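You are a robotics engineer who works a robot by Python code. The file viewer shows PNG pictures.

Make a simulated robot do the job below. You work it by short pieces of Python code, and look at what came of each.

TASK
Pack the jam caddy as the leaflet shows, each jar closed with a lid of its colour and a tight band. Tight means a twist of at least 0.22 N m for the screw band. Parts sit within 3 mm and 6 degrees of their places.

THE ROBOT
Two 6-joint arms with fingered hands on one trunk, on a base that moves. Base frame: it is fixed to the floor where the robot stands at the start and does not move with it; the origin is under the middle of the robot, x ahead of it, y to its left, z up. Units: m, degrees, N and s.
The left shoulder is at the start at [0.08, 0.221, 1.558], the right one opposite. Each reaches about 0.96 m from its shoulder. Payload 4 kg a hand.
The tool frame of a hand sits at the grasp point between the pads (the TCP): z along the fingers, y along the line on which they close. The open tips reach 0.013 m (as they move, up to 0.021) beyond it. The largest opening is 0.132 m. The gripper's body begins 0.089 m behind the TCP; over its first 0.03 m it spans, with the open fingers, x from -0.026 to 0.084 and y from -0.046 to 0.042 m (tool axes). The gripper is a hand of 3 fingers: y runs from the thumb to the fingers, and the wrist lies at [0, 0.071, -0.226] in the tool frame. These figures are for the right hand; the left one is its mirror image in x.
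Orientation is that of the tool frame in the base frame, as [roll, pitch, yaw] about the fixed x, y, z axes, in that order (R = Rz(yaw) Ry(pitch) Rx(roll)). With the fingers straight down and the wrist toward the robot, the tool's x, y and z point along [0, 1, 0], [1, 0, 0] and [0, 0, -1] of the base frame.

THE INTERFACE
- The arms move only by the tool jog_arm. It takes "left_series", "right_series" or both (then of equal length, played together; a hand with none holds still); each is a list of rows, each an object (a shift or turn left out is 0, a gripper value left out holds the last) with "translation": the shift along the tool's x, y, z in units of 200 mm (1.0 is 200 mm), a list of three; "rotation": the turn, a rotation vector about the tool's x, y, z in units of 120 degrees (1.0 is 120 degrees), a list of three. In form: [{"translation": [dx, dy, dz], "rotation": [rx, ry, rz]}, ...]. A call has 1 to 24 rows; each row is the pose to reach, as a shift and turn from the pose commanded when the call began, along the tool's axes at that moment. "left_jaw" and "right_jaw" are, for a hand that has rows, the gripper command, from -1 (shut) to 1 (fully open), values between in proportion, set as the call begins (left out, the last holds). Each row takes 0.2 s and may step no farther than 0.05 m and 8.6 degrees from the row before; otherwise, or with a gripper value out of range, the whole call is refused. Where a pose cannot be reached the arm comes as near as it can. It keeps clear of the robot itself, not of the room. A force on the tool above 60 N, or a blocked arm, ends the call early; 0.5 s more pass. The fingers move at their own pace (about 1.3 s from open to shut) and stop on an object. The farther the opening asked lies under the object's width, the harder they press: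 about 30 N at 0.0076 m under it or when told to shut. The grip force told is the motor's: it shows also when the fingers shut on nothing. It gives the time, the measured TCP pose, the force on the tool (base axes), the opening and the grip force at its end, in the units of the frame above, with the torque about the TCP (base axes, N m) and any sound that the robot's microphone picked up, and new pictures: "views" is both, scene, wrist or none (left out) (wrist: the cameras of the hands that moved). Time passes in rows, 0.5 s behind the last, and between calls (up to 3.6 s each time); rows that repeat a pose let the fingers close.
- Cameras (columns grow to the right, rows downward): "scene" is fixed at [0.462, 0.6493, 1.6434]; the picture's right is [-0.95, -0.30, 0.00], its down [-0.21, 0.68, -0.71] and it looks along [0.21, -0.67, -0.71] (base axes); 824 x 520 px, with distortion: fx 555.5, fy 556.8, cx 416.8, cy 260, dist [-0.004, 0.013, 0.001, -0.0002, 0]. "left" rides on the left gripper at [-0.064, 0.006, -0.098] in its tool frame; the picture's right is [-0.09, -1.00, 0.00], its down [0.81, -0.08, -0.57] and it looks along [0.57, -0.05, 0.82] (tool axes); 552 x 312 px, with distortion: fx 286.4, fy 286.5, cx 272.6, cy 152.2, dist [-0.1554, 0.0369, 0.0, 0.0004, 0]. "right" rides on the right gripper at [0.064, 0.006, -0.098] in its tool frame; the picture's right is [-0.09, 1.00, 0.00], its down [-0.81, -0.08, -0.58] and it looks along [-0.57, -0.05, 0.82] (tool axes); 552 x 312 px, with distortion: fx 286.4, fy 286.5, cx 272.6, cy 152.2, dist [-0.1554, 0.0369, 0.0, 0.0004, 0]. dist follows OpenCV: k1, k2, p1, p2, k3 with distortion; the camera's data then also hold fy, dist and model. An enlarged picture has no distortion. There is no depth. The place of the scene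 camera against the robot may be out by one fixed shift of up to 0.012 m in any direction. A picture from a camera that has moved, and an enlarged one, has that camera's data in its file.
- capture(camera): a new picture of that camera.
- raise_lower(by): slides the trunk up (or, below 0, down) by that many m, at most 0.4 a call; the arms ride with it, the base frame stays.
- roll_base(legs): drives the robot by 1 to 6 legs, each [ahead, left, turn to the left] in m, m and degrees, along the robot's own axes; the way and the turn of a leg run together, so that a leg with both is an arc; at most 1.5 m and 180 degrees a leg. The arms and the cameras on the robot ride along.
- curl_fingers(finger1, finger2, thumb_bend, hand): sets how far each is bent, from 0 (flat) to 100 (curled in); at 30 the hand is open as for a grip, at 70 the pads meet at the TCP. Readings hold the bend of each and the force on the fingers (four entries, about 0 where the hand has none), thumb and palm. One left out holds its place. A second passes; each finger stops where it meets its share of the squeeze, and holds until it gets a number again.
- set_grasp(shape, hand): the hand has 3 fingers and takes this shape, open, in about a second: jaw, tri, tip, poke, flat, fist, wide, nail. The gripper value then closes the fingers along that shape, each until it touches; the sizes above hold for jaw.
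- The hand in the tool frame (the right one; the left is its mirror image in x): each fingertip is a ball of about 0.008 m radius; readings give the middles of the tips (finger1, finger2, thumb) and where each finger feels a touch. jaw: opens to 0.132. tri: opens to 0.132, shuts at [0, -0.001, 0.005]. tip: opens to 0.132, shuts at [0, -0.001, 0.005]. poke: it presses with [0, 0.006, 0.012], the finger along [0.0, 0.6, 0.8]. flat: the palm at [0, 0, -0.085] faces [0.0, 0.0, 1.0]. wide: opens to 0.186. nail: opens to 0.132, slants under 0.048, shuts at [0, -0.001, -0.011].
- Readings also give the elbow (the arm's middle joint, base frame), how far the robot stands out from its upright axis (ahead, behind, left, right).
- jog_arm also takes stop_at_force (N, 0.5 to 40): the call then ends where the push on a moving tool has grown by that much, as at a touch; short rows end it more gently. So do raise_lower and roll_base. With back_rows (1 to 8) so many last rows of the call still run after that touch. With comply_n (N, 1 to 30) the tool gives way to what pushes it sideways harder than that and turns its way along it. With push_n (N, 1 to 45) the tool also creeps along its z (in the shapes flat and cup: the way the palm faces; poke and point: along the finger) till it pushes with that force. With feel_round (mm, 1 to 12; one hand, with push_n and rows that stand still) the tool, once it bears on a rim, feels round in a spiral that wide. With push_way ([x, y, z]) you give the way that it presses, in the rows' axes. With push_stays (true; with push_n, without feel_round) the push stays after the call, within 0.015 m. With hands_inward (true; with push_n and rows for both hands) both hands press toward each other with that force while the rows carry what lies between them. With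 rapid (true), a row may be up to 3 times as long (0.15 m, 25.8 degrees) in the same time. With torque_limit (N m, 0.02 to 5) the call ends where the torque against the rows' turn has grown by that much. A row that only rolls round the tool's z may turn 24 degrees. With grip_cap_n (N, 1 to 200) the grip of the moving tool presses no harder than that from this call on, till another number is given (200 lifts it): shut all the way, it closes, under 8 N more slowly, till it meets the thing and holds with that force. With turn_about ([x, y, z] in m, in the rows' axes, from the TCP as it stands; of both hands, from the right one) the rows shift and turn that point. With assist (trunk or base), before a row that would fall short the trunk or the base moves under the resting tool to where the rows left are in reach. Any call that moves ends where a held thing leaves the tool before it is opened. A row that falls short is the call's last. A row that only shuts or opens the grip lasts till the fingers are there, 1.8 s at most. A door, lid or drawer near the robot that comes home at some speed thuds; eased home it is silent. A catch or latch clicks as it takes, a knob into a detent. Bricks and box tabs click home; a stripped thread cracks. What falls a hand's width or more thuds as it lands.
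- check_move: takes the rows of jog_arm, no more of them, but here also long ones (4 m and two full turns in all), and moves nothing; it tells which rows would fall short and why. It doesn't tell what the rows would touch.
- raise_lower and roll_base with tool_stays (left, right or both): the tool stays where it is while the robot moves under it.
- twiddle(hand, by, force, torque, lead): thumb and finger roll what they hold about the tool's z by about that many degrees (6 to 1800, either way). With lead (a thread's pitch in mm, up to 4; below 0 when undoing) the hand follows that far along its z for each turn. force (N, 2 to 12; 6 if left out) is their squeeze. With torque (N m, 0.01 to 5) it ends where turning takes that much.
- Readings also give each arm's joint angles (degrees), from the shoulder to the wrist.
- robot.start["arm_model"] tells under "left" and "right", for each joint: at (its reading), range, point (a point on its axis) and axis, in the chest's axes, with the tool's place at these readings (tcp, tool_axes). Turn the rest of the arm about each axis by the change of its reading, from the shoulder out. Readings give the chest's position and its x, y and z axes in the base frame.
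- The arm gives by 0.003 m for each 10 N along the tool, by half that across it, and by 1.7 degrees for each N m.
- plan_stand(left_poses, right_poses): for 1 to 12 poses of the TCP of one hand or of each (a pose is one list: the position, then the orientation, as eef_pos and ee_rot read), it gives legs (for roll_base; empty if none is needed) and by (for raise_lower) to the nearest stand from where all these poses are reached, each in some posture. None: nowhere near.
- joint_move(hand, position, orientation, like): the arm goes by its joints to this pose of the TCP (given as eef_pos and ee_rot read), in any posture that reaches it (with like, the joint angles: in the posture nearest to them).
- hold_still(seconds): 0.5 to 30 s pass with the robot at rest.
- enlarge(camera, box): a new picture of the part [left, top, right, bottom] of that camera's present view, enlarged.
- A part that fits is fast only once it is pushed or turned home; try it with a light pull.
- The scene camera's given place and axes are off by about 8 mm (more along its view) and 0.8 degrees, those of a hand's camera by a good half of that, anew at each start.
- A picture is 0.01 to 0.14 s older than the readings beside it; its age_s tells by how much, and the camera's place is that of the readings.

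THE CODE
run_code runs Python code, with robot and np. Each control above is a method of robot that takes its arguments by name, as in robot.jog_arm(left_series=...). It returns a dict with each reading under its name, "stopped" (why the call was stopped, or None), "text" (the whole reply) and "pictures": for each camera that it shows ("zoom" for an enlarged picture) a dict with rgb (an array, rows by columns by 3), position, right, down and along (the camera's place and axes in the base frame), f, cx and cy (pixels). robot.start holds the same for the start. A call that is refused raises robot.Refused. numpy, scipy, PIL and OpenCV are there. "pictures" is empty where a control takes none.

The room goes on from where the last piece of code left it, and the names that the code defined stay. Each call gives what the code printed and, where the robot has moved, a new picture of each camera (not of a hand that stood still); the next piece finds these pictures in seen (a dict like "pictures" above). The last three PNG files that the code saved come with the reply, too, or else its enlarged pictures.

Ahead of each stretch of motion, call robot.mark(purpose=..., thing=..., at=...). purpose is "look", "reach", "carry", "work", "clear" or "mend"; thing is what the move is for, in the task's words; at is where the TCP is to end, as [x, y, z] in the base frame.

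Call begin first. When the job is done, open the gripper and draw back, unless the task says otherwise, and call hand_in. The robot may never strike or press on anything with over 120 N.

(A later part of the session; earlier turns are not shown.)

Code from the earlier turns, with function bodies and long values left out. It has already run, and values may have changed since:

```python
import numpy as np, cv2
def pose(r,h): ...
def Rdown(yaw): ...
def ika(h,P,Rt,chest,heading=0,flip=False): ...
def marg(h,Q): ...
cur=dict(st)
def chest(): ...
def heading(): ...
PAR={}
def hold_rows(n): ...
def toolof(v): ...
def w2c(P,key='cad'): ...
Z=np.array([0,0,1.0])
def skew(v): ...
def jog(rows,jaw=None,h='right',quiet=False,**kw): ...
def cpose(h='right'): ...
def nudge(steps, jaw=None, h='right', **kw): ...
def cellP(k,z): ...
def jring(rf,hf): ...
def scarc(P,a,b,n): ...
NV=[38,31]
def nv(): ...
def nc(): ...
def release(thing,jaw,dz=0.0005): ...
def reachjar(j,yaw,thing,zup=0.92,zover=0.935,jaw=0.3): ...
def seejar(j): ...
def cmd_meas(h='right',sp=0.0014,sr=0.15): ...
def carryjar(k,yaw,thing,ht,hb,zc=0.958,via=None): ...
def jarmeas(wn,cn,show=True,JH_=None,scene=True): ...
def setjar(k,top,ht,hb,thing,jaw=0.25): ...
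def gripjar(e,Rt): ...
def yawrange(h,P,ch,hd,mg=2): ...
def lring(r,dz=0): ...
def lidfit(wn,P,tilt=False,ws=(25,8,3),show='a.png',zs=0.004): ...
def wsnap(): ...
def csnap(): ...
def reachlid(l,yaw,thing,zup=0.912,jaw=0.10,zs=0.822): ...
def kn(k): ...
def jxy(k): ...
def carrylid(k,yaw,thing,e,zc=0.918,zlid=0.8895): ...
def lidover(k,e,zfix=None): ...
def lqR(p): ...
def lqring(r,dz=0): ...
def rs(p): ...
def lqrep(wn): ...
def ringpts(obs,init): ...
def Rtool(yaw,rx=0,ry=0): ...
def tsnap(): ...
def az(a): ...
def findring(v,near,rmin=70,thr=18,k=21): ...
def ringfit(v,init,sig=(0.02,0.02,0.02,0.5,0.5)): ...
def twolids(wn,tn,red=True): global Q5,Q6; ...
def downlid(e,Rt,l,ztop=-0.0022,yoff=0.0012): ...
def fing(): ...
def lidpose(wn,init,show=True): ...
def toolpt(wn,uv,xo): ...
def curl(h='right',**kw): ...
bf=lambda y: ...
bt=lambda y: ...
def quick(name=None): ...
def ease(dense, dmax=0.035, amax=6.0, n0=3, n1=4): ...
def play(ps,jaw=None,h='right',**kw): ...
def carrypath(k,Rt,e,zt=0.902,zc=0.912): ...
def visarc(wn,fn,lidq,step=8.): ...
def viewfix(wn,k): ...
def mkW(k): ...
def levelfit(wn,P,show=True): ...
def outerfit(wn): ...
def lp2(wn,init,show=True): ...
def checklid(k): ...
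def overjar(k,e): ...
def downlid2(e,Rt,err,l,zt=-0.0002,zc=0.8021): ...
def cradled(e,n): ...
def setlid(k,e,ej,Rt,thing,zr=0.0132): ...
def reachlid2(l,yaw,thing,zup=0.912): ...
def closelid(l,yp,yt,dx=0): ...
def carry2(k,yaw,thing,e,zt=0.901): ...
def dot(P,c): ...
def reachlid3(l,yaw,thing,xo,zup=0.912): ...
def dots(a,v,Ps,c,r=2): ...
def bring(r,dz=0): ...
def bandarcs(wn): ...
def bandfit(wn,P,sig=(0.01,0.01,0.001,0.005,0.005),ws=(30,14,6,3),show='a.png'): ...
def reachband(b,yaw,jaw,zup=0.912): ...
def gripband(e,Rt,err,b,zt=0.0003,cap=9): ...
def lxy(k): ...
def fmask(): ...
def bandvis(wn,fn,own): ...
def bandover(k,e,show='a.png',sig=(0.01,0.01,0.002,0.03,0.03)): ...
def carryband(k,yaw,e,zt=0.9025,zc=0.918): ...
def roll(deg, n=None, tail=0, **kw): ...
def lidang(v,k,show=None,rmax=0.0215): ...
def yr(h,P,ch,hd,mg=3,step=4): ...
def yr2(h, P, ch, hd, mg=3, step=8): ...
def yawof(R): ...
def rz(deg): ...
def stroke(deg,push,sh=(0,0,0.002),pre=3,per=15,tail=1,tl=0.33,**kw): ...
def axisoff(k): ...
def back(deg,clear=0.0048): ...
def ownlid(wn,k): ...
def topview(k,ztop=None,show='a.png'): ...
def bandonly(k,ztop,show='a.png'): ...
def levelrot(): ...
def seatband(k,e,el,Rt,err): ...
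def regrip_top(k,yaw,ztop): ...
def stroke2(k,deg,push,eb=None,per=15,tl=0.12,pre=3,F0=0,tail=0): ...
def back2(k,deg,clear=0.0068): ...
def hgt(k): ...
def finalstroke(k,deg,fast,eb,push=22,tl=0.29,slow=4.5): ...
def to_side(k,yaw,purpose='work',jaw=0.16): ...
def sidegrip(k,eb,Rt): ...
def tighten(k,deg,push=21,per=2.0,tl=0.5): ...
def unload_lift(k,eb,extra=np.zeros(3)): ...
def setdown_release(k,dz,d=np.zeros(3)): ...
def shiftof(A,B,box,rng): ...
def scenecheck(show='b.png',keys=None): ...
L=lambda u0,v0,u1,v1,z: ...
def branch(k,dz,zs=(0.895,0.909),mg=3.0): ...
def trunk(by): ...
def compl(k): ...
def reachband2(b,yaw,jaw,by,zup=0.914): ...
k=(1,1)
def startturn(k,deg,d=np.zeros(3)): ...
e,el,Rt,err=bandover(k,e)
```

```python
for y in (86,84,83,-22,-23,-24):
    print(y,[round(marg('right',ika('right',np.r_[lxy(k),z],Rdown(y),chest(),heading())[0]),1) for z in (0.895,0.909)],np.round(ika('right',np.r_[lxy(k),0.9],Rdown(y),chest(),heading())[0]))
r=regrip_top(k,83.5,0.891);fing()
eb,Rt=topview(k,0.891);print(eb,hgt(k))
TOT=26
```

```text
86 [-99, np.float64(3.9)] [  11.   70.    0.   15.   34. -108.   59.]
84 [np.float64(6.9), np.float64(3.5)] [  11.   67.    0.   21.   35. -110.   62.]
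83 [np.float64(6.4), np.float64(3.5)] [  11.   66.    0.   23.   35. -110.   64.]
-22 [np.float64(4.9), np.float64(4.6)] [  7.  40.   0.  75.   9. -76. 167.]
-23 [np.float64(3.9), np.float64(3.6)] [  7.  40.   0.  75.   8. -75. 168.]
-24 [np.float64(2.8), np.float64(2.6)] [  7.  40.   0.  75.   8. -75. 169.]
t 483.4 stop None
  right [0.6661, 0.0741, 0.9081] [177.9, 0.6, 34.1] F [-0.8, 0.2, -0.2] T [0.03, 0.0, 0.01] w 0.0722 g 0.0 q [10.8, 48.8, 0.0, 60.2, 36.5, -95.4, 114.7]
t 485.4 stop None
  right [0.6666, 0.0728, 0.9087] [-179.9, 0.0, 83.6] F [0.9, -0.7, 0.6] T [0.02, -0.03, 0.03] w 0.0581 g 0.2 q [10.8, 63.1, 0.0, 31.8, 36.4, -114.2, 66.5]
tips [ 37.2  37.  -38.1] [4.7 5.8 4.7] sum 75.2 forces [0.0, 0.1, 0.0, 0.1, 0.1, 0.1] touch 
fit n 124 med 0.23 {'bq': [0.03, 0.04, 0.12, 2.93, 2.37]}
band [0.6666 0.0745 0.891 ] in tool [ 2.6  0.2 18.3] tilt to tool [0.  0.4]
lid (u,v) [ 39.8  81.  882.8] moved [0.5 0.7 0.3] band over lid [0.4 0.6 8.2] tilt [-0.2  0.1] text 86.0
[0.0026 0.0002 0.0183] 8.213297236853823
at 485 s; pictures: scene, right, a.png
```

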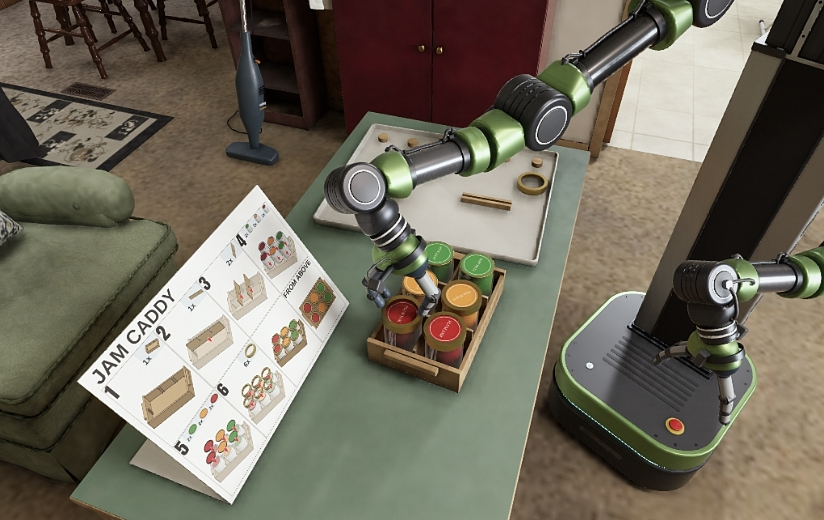

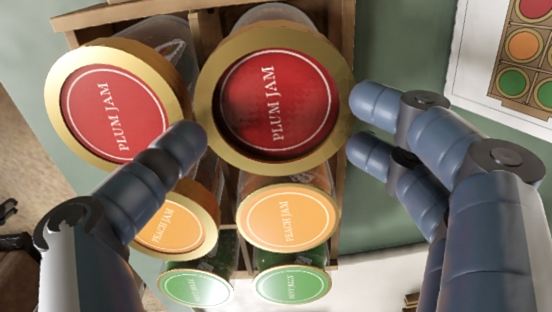

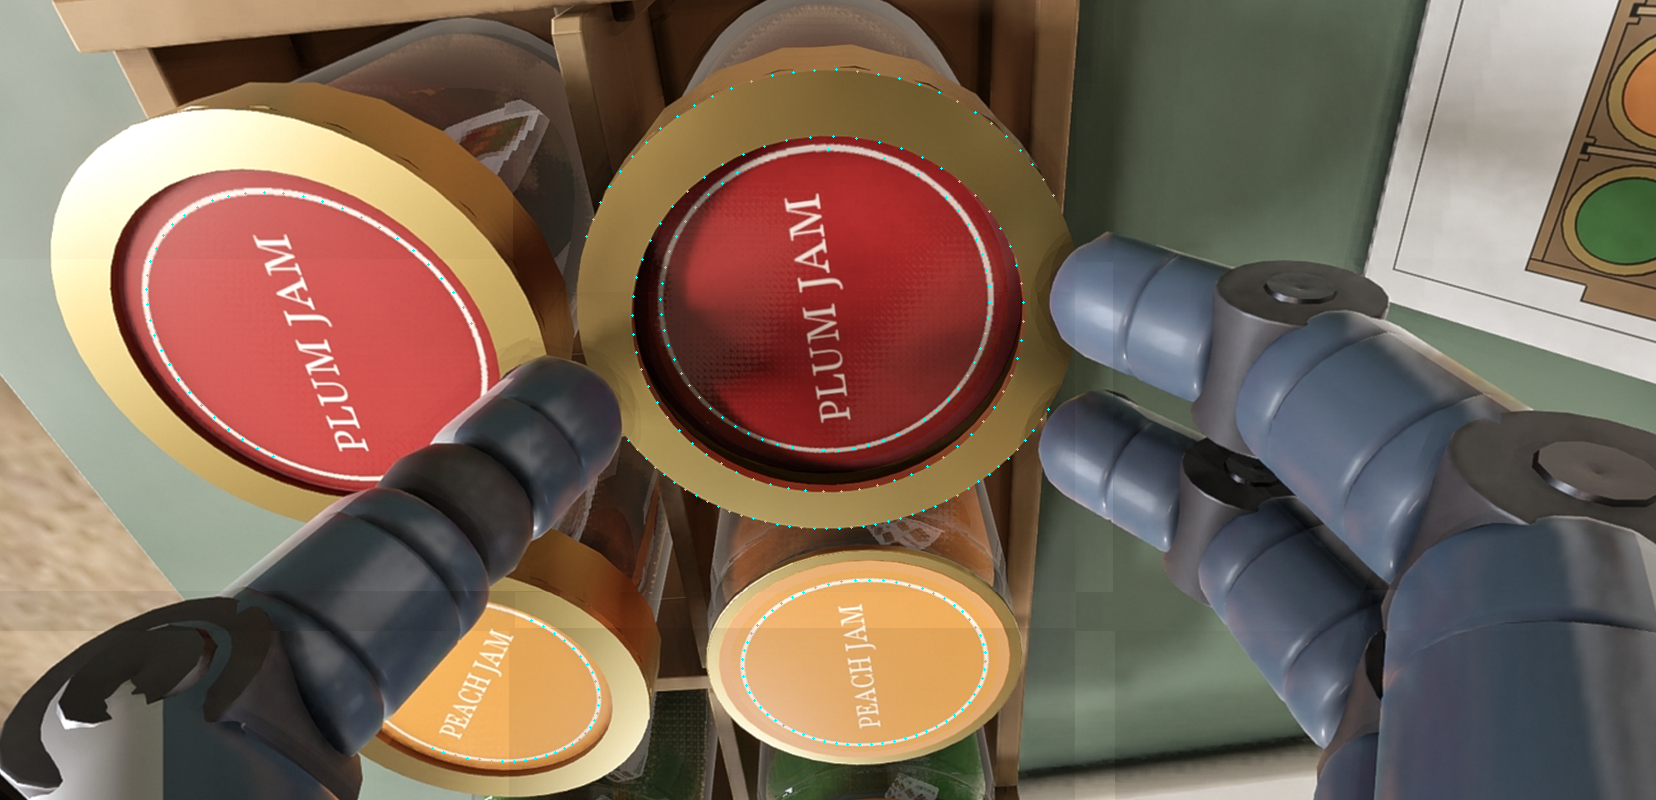

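```python
r=stroke2(k,106,7,eb,pre=2);print(r['stopped'])
if not r['stopped']:
    TOT+=106
    back2(k,106,clear=0.0058);eb,Rt=topview(k);print(eb,hgt(k),TOT)
```

```text
t 488.1 stop None
  right [0.6626, 0.0728, 0.901] [-179.4, 0.0, -22.4] F [-1.2, 1.3, 4.9] T [0.15, -0.03, 0.02] w 0.0588 g 0.1 q [6.9, 38.9, 0.0, 76.7, 8.8, -75.8, 167.9]
tips [ 38.4  37.2 -38.3] [6.3 6.  5.1] sum 76.1 forces [0.2, 0.6, 0.1, 0.1, 4.5, 0.0] touch [None, [-0.011, 0.0325, 0.0123], [-0.0003, -0.0379, 0.0119]]
None
t 490.3 stop None
  right [0.6652, 0.0738, 0.9075] [179.9, -0.3, 83.3] F [-0.4, -1.0, -0.5] T [-0.02, 0.03, 0.0] w 0.0584 g 0.0 q [10.7, 62.8, 0.0, 32.0, 36.5, -113.7, 66.6]
fit n 124 med 0.24 {'bq': [0.03, 0.04, 0.12, 2.94, 2.45]}
band [0.6666 0.0744 0.8896] in tool [ 1.   1.  17.7] tilt to tool [0.2 0.7]
lid (u,v) [ 39.7  80.9 882.8] moved [-0.1 -0.1 -0. ] band over lid [0.5 0.6 6.7] tilt [-0.2  0.2] text 85.9
[0.001  0.001  0.0177] 6.749381226253681 132
at 490 s; pictures: scene, a.png
```

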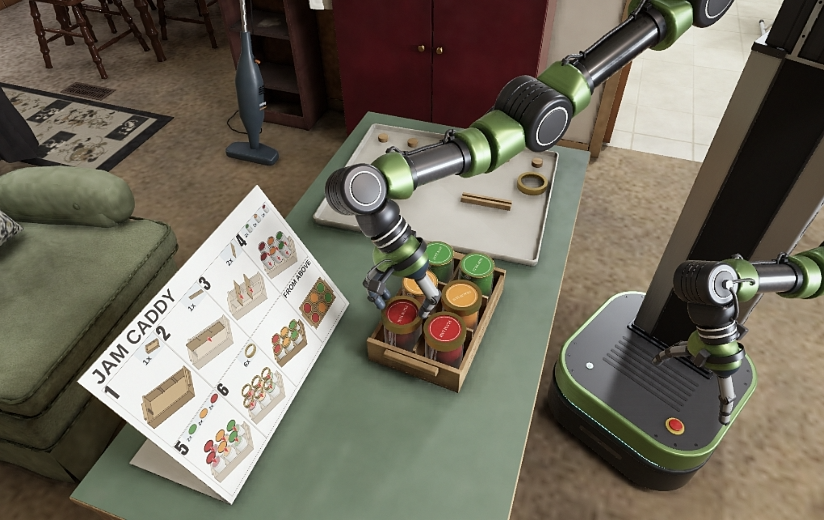

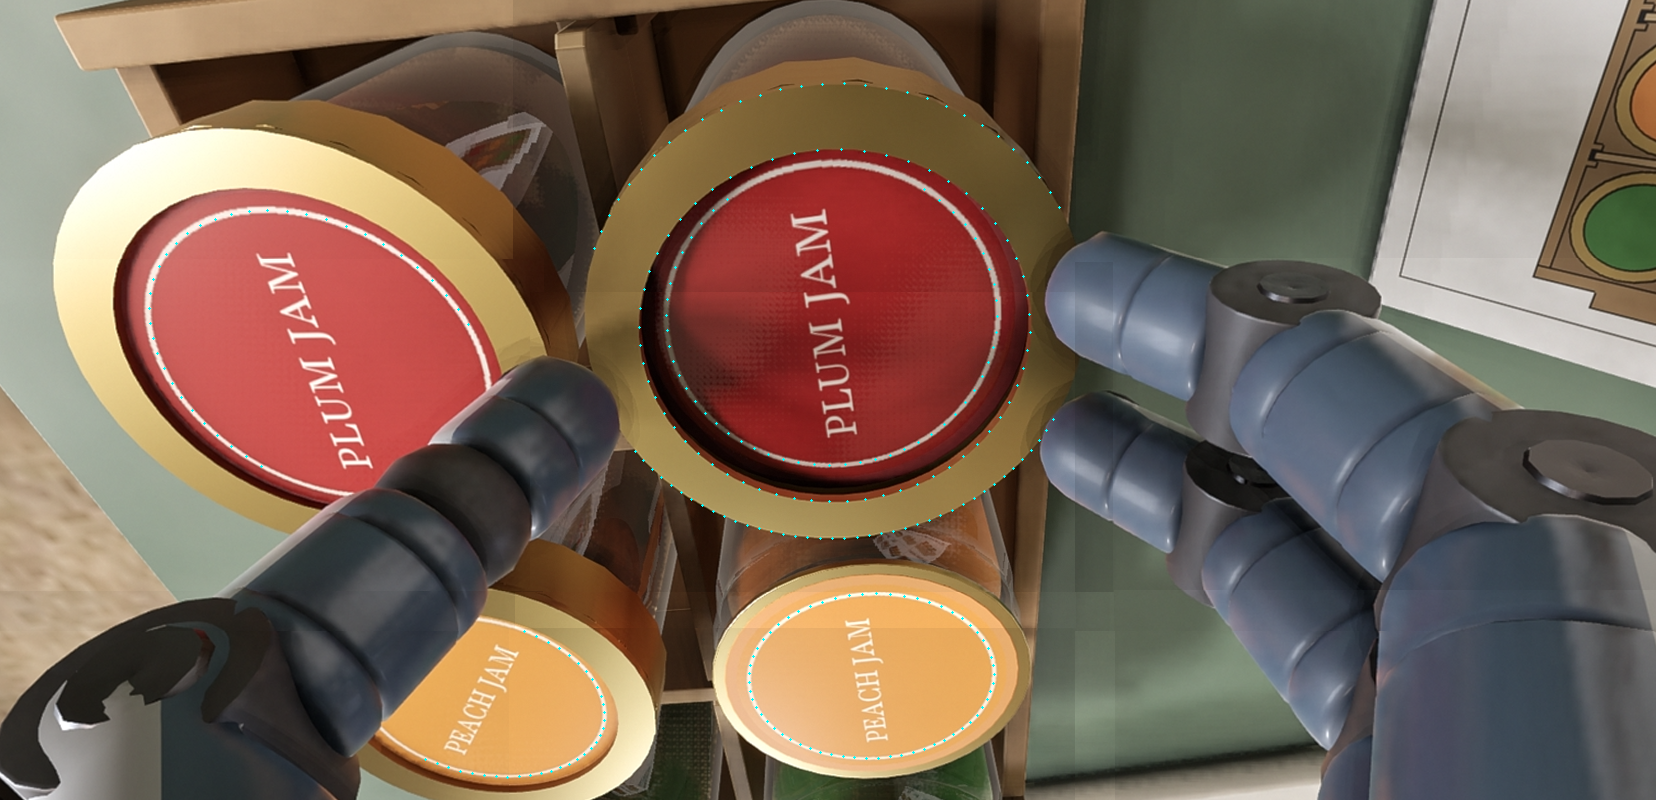

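```python
def stroke2(k,deg,push,eb=None,per=15,tl=0.12,pre=3,F0=0,tail=0,dr=np.zeros(3)):
    R=pose(cur,'right')[1];c=-R.T@(compl(k)*[1,1,0])*(push-F0);d=R.T@dr
    sh=np.zeros(3) if eb is None else np.array([eb[0]*0.6,(eb[1]-0.0003)*0.6,max(eb[2]-0.0105,0)])
    n=int(np.ceil(deg/per));rows=[]
    for i in range(pre+n+tail):
        w=min(1,max(0,(i+(0 if eb is not None else 1))/3.0));f=np.clip(i+1-pre,0,n)/n
        rows.append(dict(translation=[float(x) for x in (sh+c*w+d*f)/0.2],rotation=[0,0,float(deg*f/120)]))
    r=jog(rows,push_n=push,torque_limit=tl);fing();print('end TCP - band',np.round((pose(cur,'right')[0]-PAR['bq'][:3])*1000,1));return r
def back2(k,deg,clear=0.0068,dr=np.zeros(3)):
    Fz=max(cur['right_force'][2],0);R=pose(cur,'right')[1];c=R.T@compl(k)*Fz;u=np.array([0,0,-1.]);d=-R.T@dr
    nu=max(1,int(np.ceil(Fz/8)))
    ts=[c*(i+1)/nu for i in range(nu)]+[c+u*clear*0.7]
    rows=[dict(translation=[float(x) for x in q/0.2],rotation=[0,0,0]) for q in ts]
    n=int(np.ceil((deg-6)/22))
    rows+=[dict(translation=[float(x) for x in (c+u*clear+d*a/deg)/0.2],rotation=[0,0,float(-a/120)]) for a in np.r_[6,6+(deg-6)*(np.arange(n)+1)/n]]
    return jog(rows)
DR=np.array([0.0022,0.0006,0])
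r=stroke2(k,106,7,eb,pre=2,dr=DR);print(r['stopped'])
if not r['stopped']:
    TOT+=106
    back2(k,106,clear=0.0058,dr=DR);eb,Rt=topview(k);print(eb,hgt(k),TOT)
```

```text
t 493.0 stop None
  right [0.6661, 0.0735, 0.8988] [-179.8, -0.1, -22.6] F [-0.2, 1.7, 4.4] T [0.11, -0.06, 0.03] w 0.0589 g 0.1 q [7.0, 39.3, 0.0, 75.8, 8.7, -75.6, 167.8]
tips [ 39.5  36.9 -37.2] [5.8 5.1 2.6] sum 75.4 forces [0.0, 0.7, 0.1, 0.0, 3.9, 0.1] touch [None, [-0.0103, 0.0339, 0.0107], [0.0009, -0.0368, 0.0115]]
end TCP - band [-0.5 -0.9  9.2]
None
t 495.2 stop None
  right [0.6664, 0.0743, 0.9063] [180.0, -0.1, 83.6] F [0.4, -0.7, 0.1] T [-0.01, -0.01, -0.01] w 0.058 g 0.1 q [10.7, 63.5, 0.0, 30.2, 36.1, -113.2, 65.9]
fit n 125 med 0.24 {'bq': [0.03, 0.04, 0.12, 2.82, 2.38]}
band [0.6667 0.0745 0.8882] in tool [ 1.2  0.9 17.2] tilt to tool [0.1 0.3]
lid (u,v) [ 39.9  81.1 882.7] moved [ 0.3  0.2 -0.1] band over lid [0.3 0.4 5.5] tilt [-0.2  0.1] text 85.6
[0.0012 0.0009 0.0172] 5.507208310171818 238
at 495 s; pictures: scene, a.png
```

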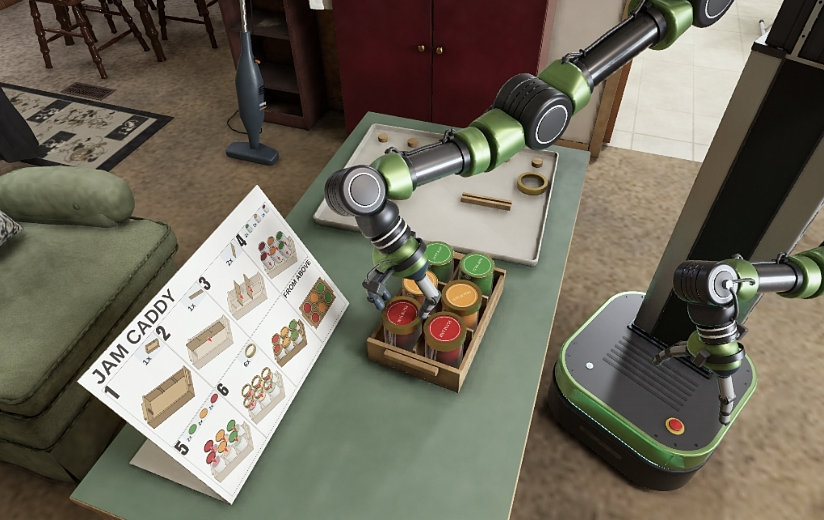

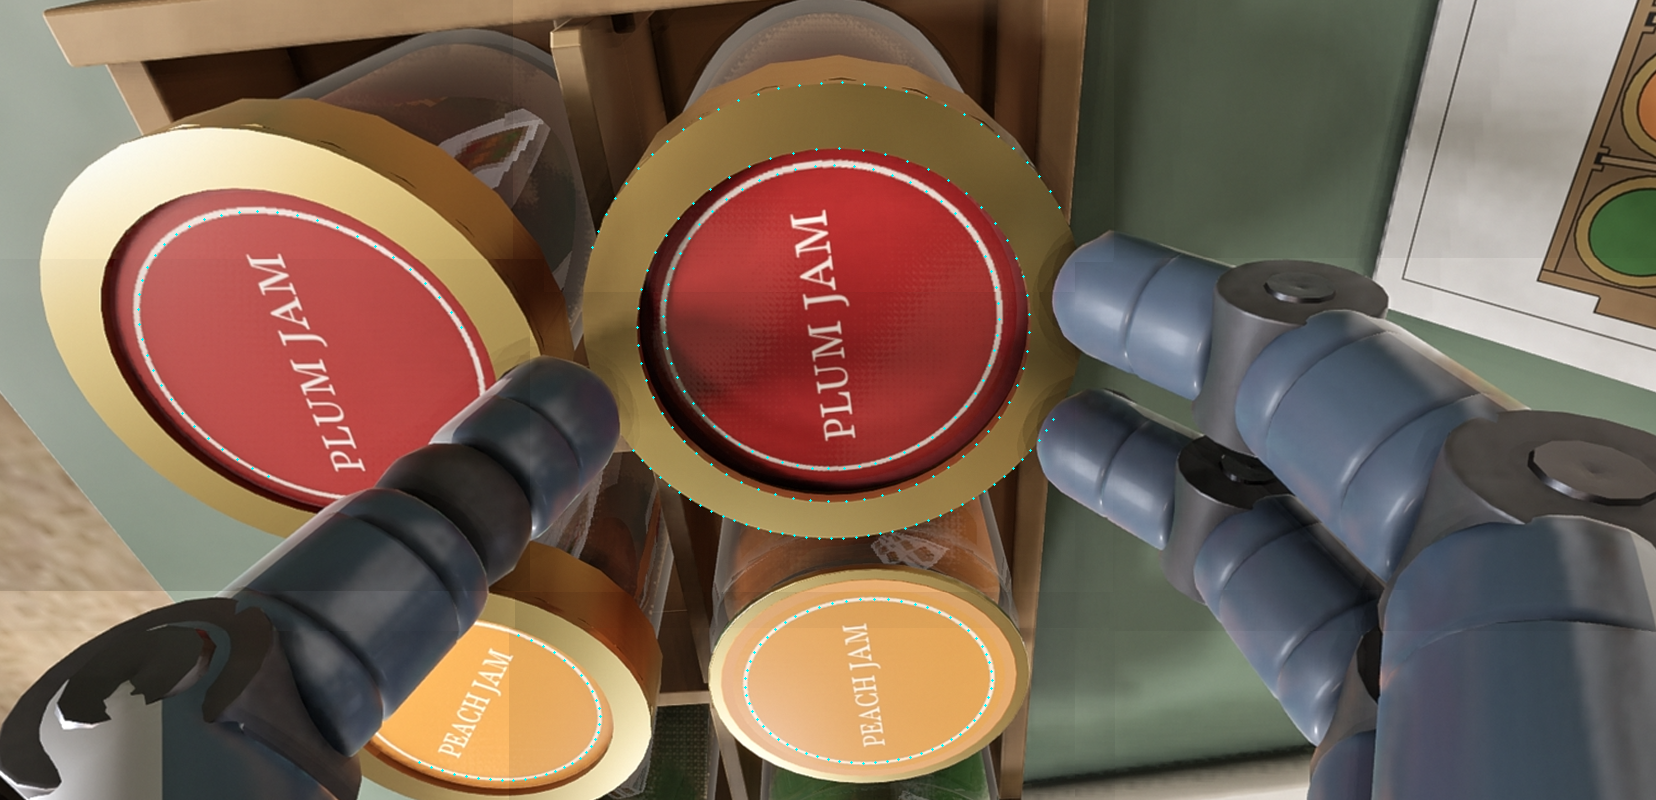

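```python
DR=np.array([0.0020,0.0010,0])
r=stroke2(k,106,7,eb,pre=2,dr=DR);print(r['stopped'])
if not r['stopped']:
    TOT+=106
    back2(k,106,clear=0.0058,dr=DR);eb,Rt=topview(k);print(eb,hgt(k),TOT)
```

```text
t 498.0 stop None
  right [0.6679, 0.0748, 0.8983] [-180.0, 0.0, -22.3] F [0.5, -0.3, 7.4] T [-0.12, 0.11, 0.05] w 0.0567 g 0.0 q [7.0, 39.6, 0.0, 75.1, 8.6, -75.5, 167.6]
tips [ 37.7  36.9 -36.3] [4.9 5.3 3.9] sum 73.6 forces [0.3, 5.1, 0.0, 0.0, 1.5, 0.1] touch [None, [-0.0115, 0.0356, 0.0112], [0.0007, -0.0355, 0.0119]]
end TCP - band [ 1.2  0.3 10.1]
None
t 500.2 stop None
  right [0.6677, 0.076, 0.9031] [179.9, -0.1, 83.7] F [-0.6, -0.1, -1.2] T [-0.05, 0.02, 0.01] w 0.0582 g 0.0 q [10.7, 64.7, 0.0, 27.7, 35.6, -112.2, 65.0]
fit n 129 med 0.26 {'bq': [0.03, 0.04, 0.11, 2.67, 2.24]}
band [0.6668 0.0744 0.8869] in tool [-0.3 -0.2 17.1] tilt to tool [0.2 0.1]
lid (u,v) [ 40.2  81.7 883.5] moved [0.3 0.5 0.7] band over lid [ 0.2 -0.2  3.5] tilt [-0.   0.2] text 85.4
[-0.0003 -0.0002  0.0171] 3.491159068577887 344
at 500 s; pictures: scene, a.png
```

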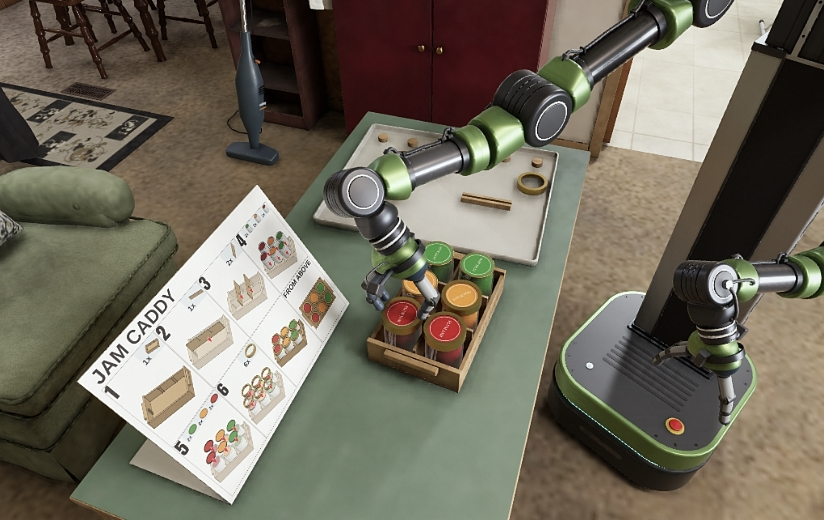

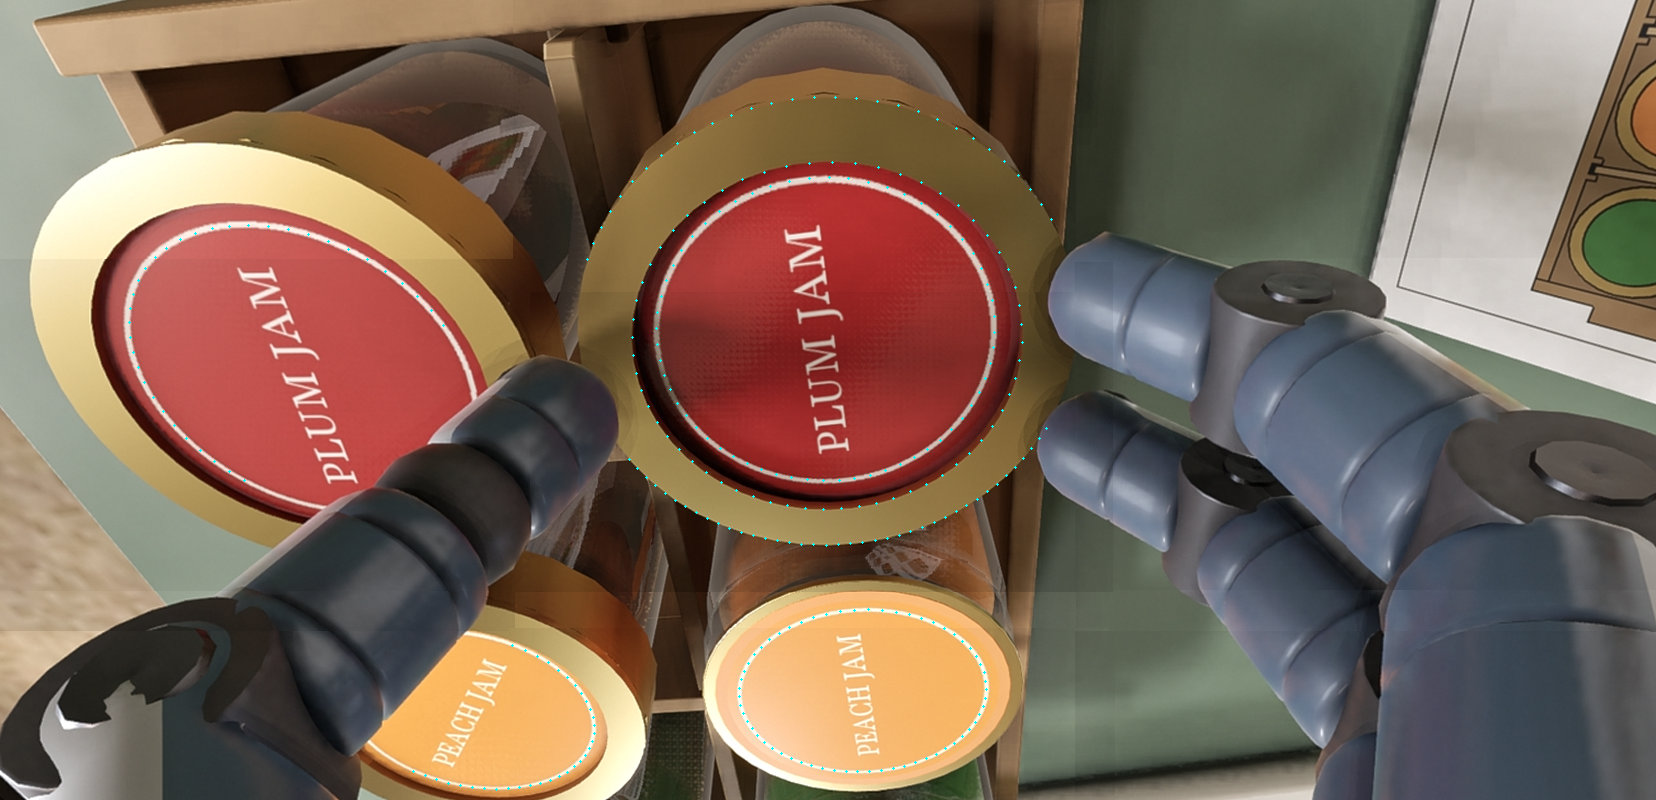

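```python
DR=np.array([0.0010,0.0003,0])
r=stroke2(k,106,7,eb,pre=2,dr=DR);print(r['stopped'])
TOT+=106
eb,Rt=topview(k,0.8856);print(eb,hgt(k),TOT)
```

```text
t 502.9 stop None
  right [0.6672, 0.0742, 0.8957] [-179.4, -0.1, -22.6] F [-1.3, 0.3, 6.0] T [0.11, -0.08, 0.05] w 0.0591 g 0.1 q [6.9, 38.8, 0.0, 75.9, 8.6, -74.8, 167.8]
tips [ 38.5  36.9 -39.2] [5.5 5.3 3.9] sum 76.9 forces [1.3, 0.9, 0.0, 0.0, 4.8, 0.0] touch [[0.0111, 0.034, 0.0104], [-0.0109, 0.0331, 0.0101], [-0.0004, -0.0385, 0.0111]]
end TCP - band [ 0.4 -0.2  8.8]
None
fit n 129 med 0.25 {'bq': [0.04, 0.03, 0.1, 2.06, 2.33]}
band [0.6671 0.0741 0.8856] in tool [ 0.9 -0.9 10.4] tilt to tool [-0.6  0.2]
lid (u,v) [ 40.4  81.4 883.5] moved [ 0.2 -0.3  0. ] band over lid [ 0.2 -0.2  2.1] tilt [0.  0.1] text 85.5
[ 0.0009 -0.0009  0.0104] 2.127900350799239 450
at 503 s; pictures: scene, right, a.png
```

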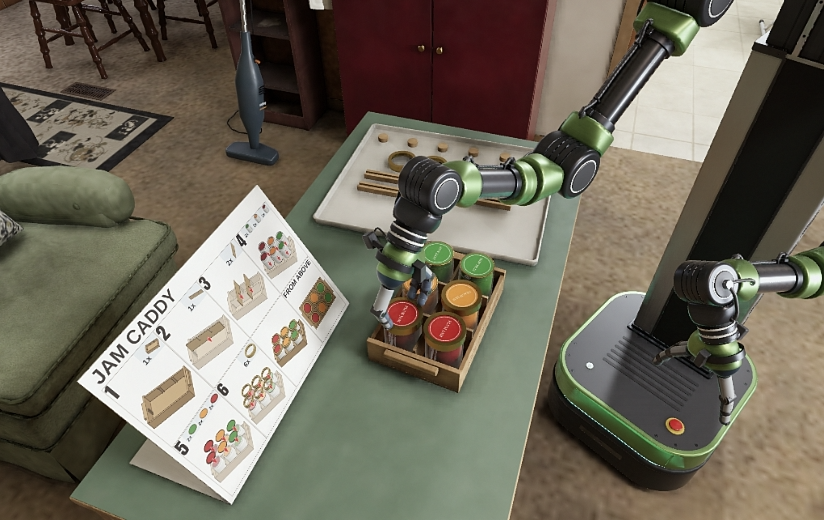

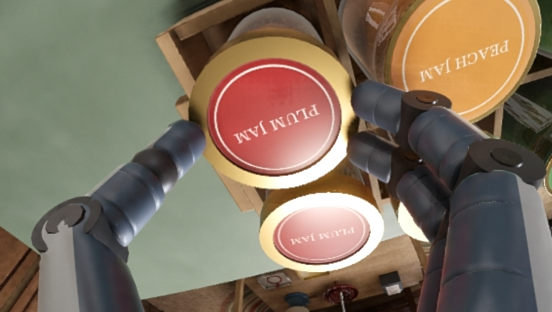

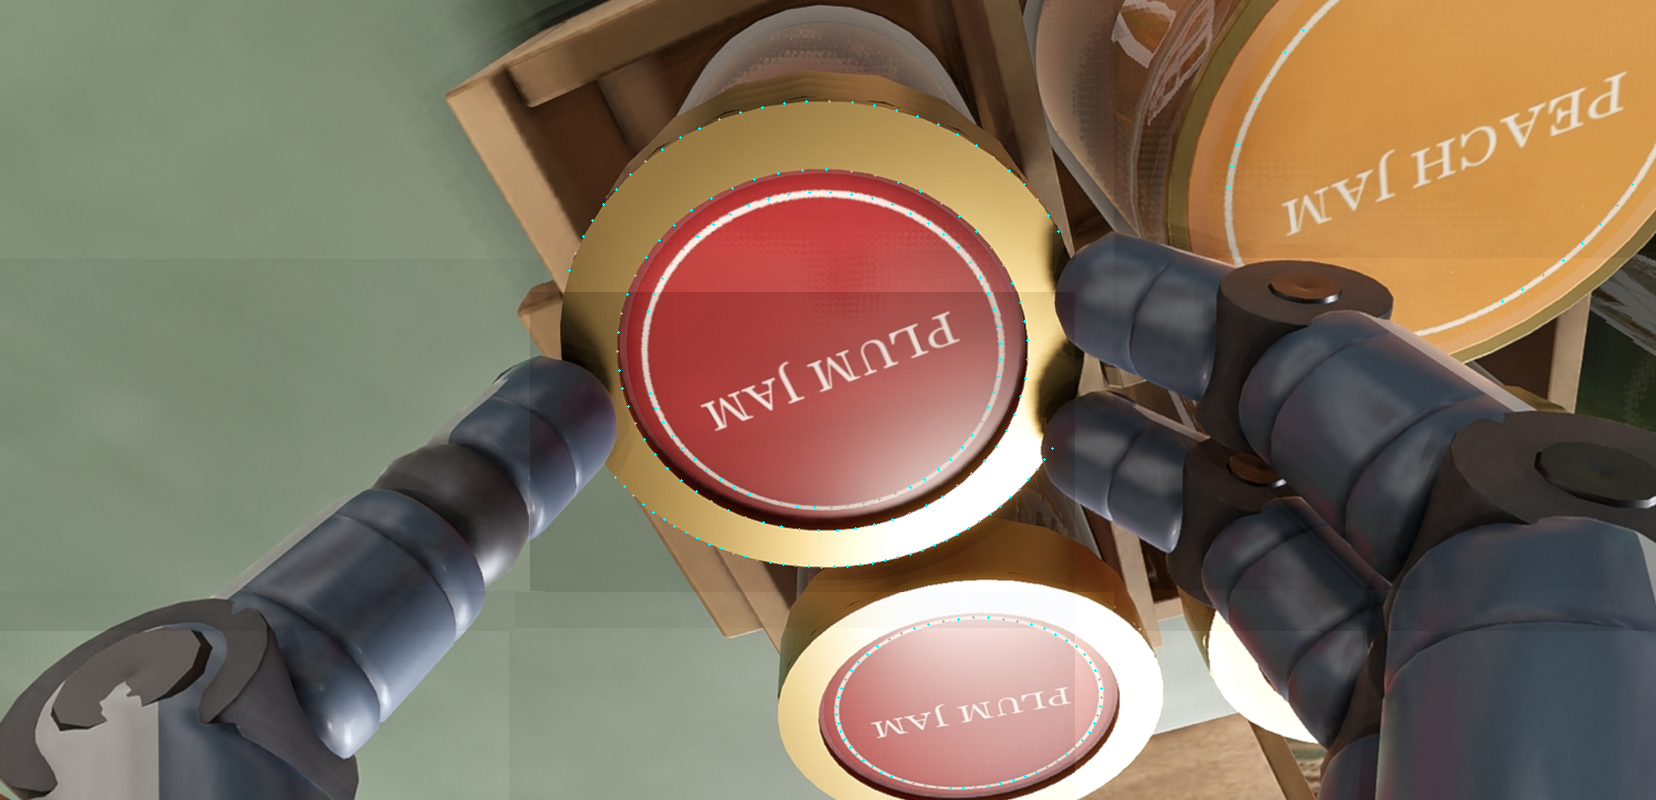

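```python
eb,Rt=to_side(k,56);print(eb,hgt(k))
```

```text
t 504.0 stop None
  right [0.6667, 0.0738, 0.9018] [-179.7, -0.2, -22.7] F [0.3, -0.8, 0.6] T [0.04, 0.02, -0.01] w 0.0573 g 0.2 q [6.8, 39.4, 0.0, 76.2, 8.3, -76.0, 168.1]
t 506.5 stop None
  right [0.6658, 0.0749, 0.9028] [-179.8, 0.0, 56.3] F [0.5, -0.5, 0.4] T [0.01, -0.01, 0.01] w 0.0757 g 0.0 q [11.6, 53.6, 0.0, 49.6, 41.5, -104.0, 93.7]
tips [ 46.1  45.7 -47.4] [5.4 4.9 4.7] sum 93.3 forces [0.0, 0.1, 0.0, 0.1, 0.0, 0.1] touch 
fit n 130 med 0.23 {'bq': [0.03, 0.04, 0.1, 2.5, 2.35]}
band [0.6667 0.0742 0.8854] in tool [ 1.1  1.5 17.4] tilt to tool [-0.2  0. ]
lid (u,v) [ 40.   81.5 883.5] moved [-0.4  0.1  0.1] band over lid [ 0.2 -0.1  1.9] tilt [0.  0.1] text 85.5
[0.0011 0.0015 0.0174] 1.9224964360913255
at 506 s; pictures: scene, right, a.png
```

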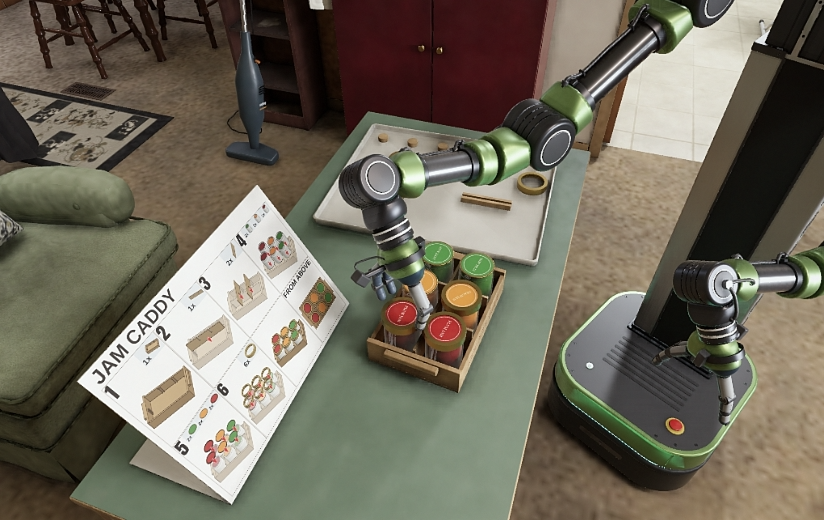

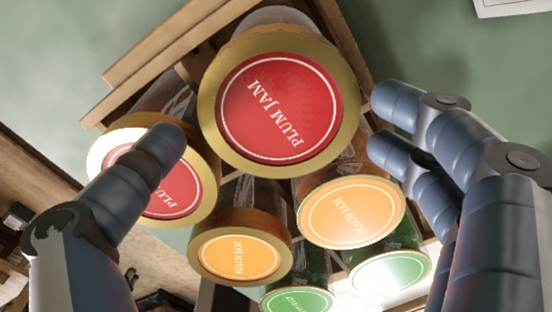

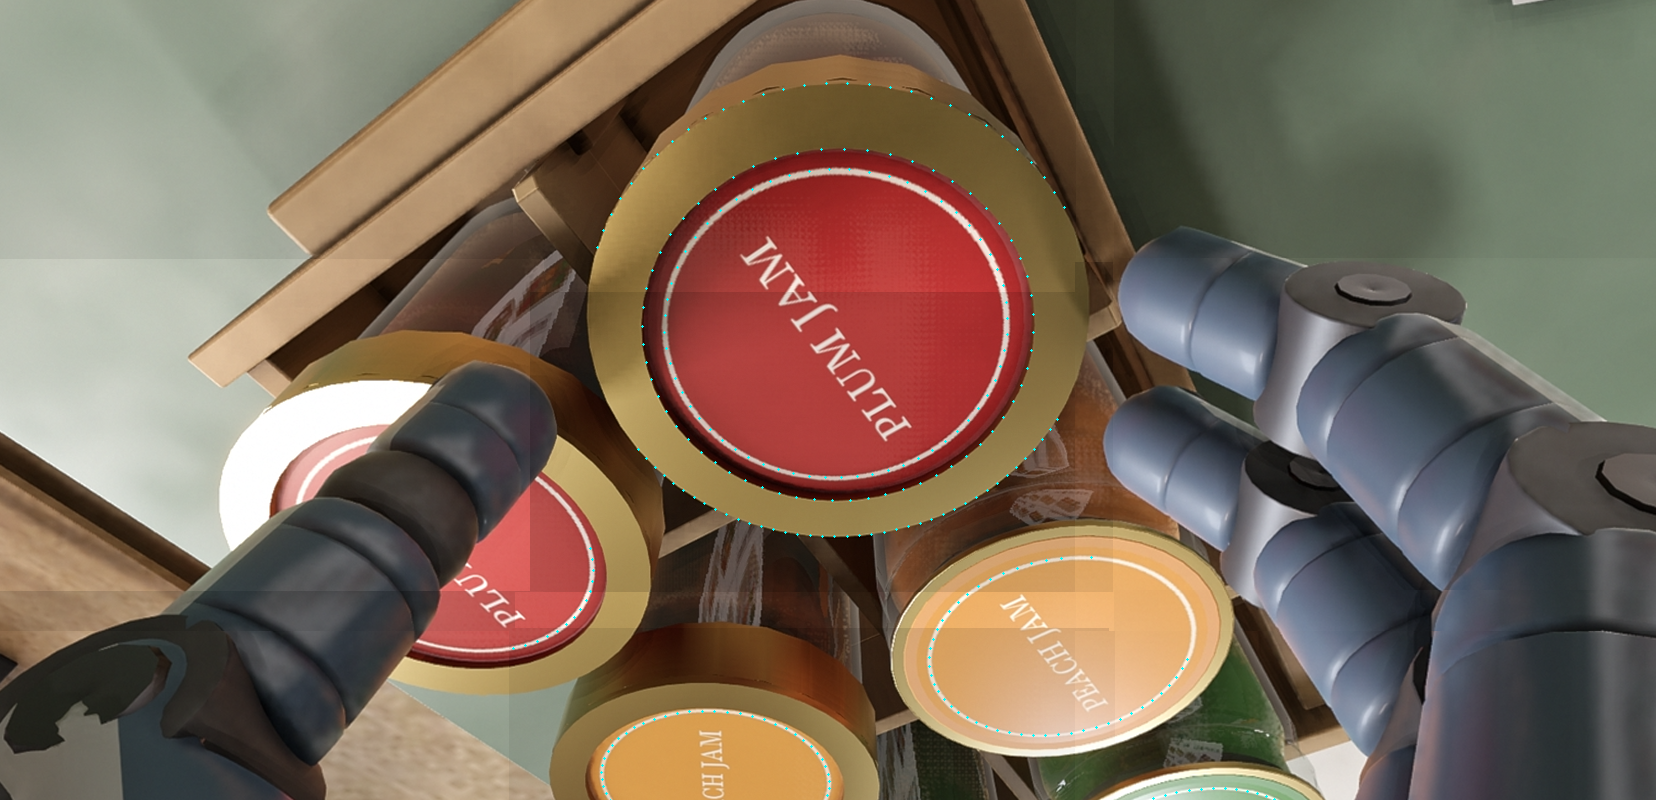

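```python
eb,Rt=sidegrip(k,eb,Rt);print(eb,hgt(k))
```

```text
[0.2 0.3 0. ] 17.7
t 507.9 stop stopped in row 5 (right hand): the force on the tool changed by as much as was asked; the commanded pose now lies on the row's line, as far along as the tool got
  right [0.6665, 0.0763, 0.893] [-179.8, 0.1, 56.2] F [1.3, -0.2, 0.2] T [0.0, -0.02, -0.03] w 0.0759 g 0.1 q [11.7, 53.6, 0.0, 48.0, 41.3, -102.9, 92.7]
    ["stopped in row 5 (right hand): the force on the tool changed by as much as was asked; the commanded pose now lies on the row's line, as far along as the tool got"]
None 1.9224964360913255
at 508 s; pictures: scene, right
```

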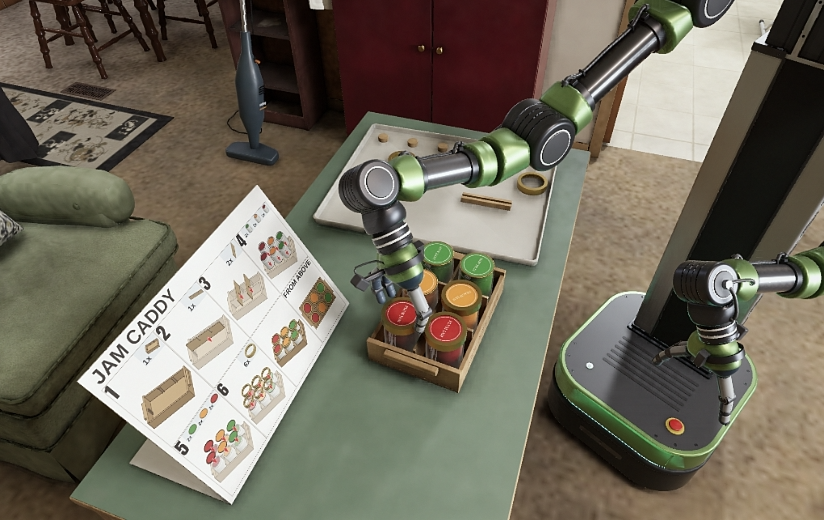

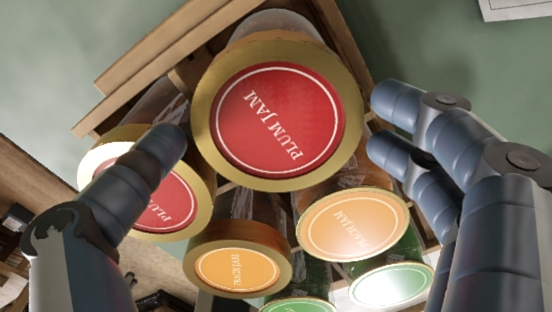

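```python
fing();eb,Rt=topview(k,0.8853);print(eb,np.round(cpose()[0],4))
wn='WR%d'%NV[0];P,R=toolof(wn)
tips=[np.array([0.012,0.0461,0.0054]),np.array([-0.012,0.0457,0.005]),np.array([0,-0.0474,0.0047])]
for t_ in tips:
    p=P+R@t_;print(np.round(p,4),{kk:round(float(np.linalg.norm(p[:2]-lxy(kk))*1000),1) for kk in [(1,1),(-1,1),(1,0)]})
```

```text
tips [ 46.1  45.7 -47.4] [5.4 4.9 4.7] sum 93.3 forces [0.0, 0.0, 0.1, 0.0, 1.0, 0.1] touch [None, None, [-0.0052, -0.0547, 0.0092]]
fit n 129 med 0.24 {'bq': [0.03, 0.04, 0.09, 2.16, 2.03]}
band [0.6668 0.0743 0.8854] in tool [0.2 0.4 8.3] tilt to tool [-0.3 -0. ]
lid (u,v) [ 40.2  81.4 883.3] moved [ 0.1 -0.1 -0.2] band over lid [0.1 0.  2.1] tilt [-0.1  0.1] text 85.4
[0.0002 0.0004 0.0083] [0.6665 0.0763 0.893 ]
[0.7113 0.0587 0.888 ] {(1, 1): 47.3, (-1, 1): 127.1, (1, 0): 84.4}
[0.6977 0.0389 0.8884] {(1, 1): 47.0, (-1, 1): 119.7, (1, 0): 60.4}
[0.6269 0.1006 0.8892] {(1, 1): 47.7, (-1, 1): 43.5, (1, 0): 112.3}
at 508 s; pictures: a.png
```

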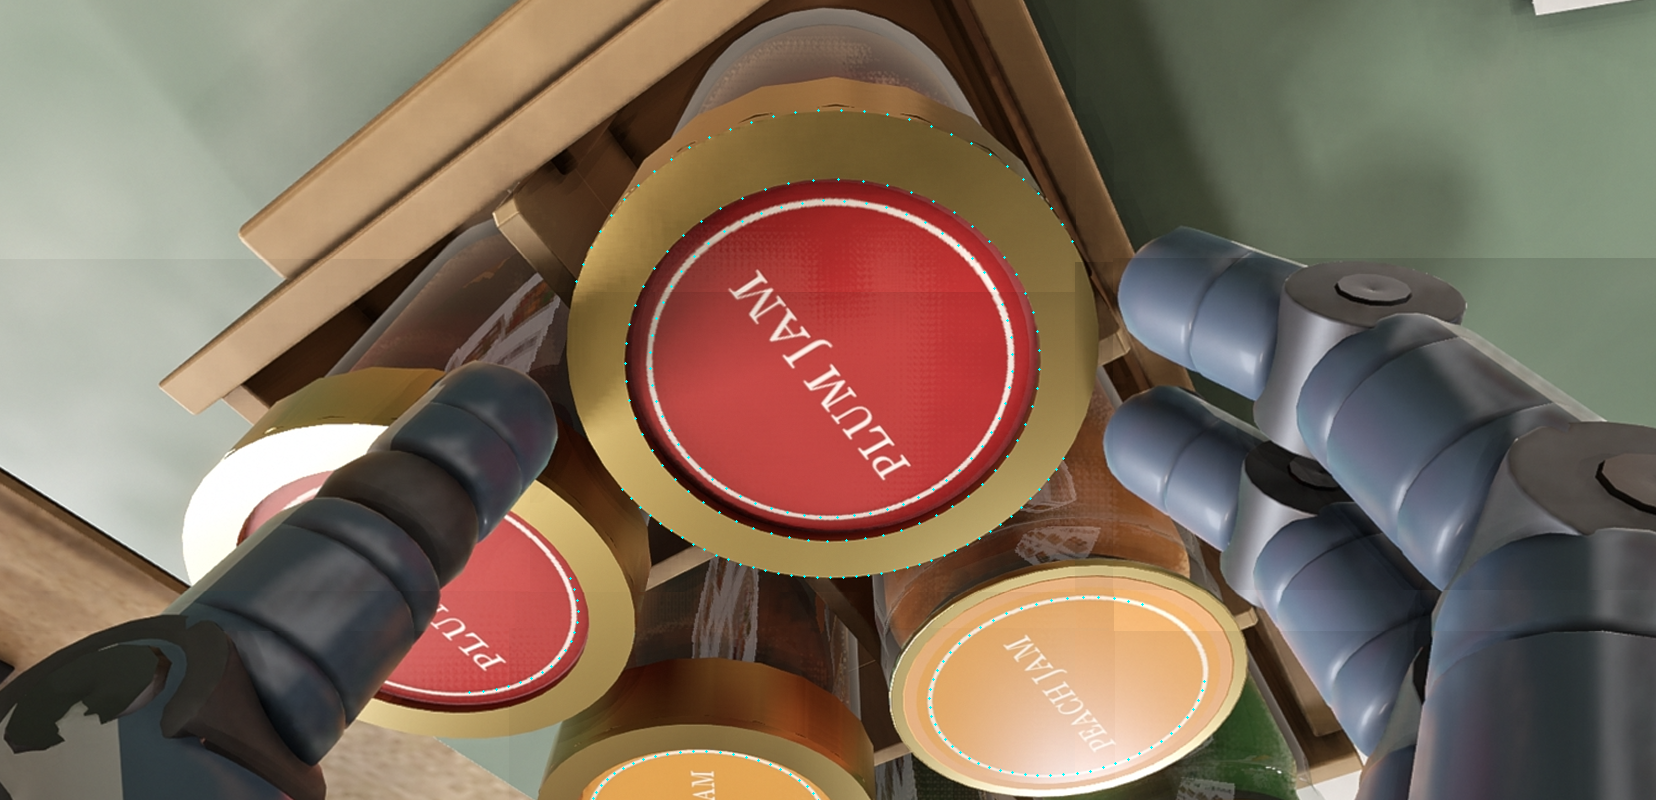

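```python
print(np.round(w2c(PAR['w'+kn((-1,1))])*1000,1))
err=cpose()[0]-toolof('WR%d'%NV[0])[0]
d=Rt@(eb-np.array([0,0.001,-0.0005]))-0.5*err;dz=-d[2];d[2]=0;d*=0.5;print(np.round(d*1000,1),dz)
robot.mark(purpose='work',thing='screw band',at=[float(x) for x in np.r_[PAR['bq'][:2],0.8848]])
r=nudge([(d*0.5,rz(-4)),(d-Z*dz*0.15,rz(-8)),(d-Z*dz*0.55,rz(-8)),(d-Z*dz*0.85,rz(-8)),(d-Z*dz,rz(-8))],stop_at_force=3)
if not r['stopped']:
    jog(hold_rows(1),jaw=-1,grip_cap_n=25);fing()
    eb,Rt=topview(k,0.8852);print(eb,hgt(k))
```

```text
[-40.3  82.1 883.4]
[-0.2 -0.2  0. ] 0.008453355263653352
t 509.4 stop None
  right [0.6672, 0.074, 0.8865] [-179.6, 0.3, 48.1] F [-0.3, -0.2, 0.0] T [0.02, 0.01, 0.0] w 0.0763 g 0.0 q [11.8, 51.0, 0.0, 51.7, 40.9, -98.8, 99.6]
t 510.4 stop None
  right [0.6656, 0.0738, 0.8846] [-179.8, 0.3, 48.3] F [-1.8, 0.3, 0.1] T [-0.04, -0.01, 0.01] w 0.0649 g 25.2 q [11.8, 51.0, 0.0, 51.7, 40.9, -98.7, 99.6]
tips [ 40.7  40.3 -41.3] [5.  4.7 3.1] sum 81.8 forces [12.2, 11.9, 0.0, 0.1, 24.2, 0.0] touch [[0.0101, 0.0365, 0.0033], [-0.0098, 0.036, 0.0035], [0.0, -0.0355, 0.0026]]
fit n 128 med 0.27 {'bq': [0.03, 0.03, 0.08, 1.92, 1.89]}
band [0.6672 0.0741 0.8855] in tool [0.9 1.  0.2] tilt to tool [-0.1 -0.3]
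lid (u,v) [ 40.   80.8 882.8] moved [-0.2 -0.5 -0.4] band over lid [0.7 0.4 2.7] tilt [0.2 0.2] text 85.4
[0.0009 0.001  0.0002] 2.6684575357157625
at 510 s; pictures: scene, right, a.png
```

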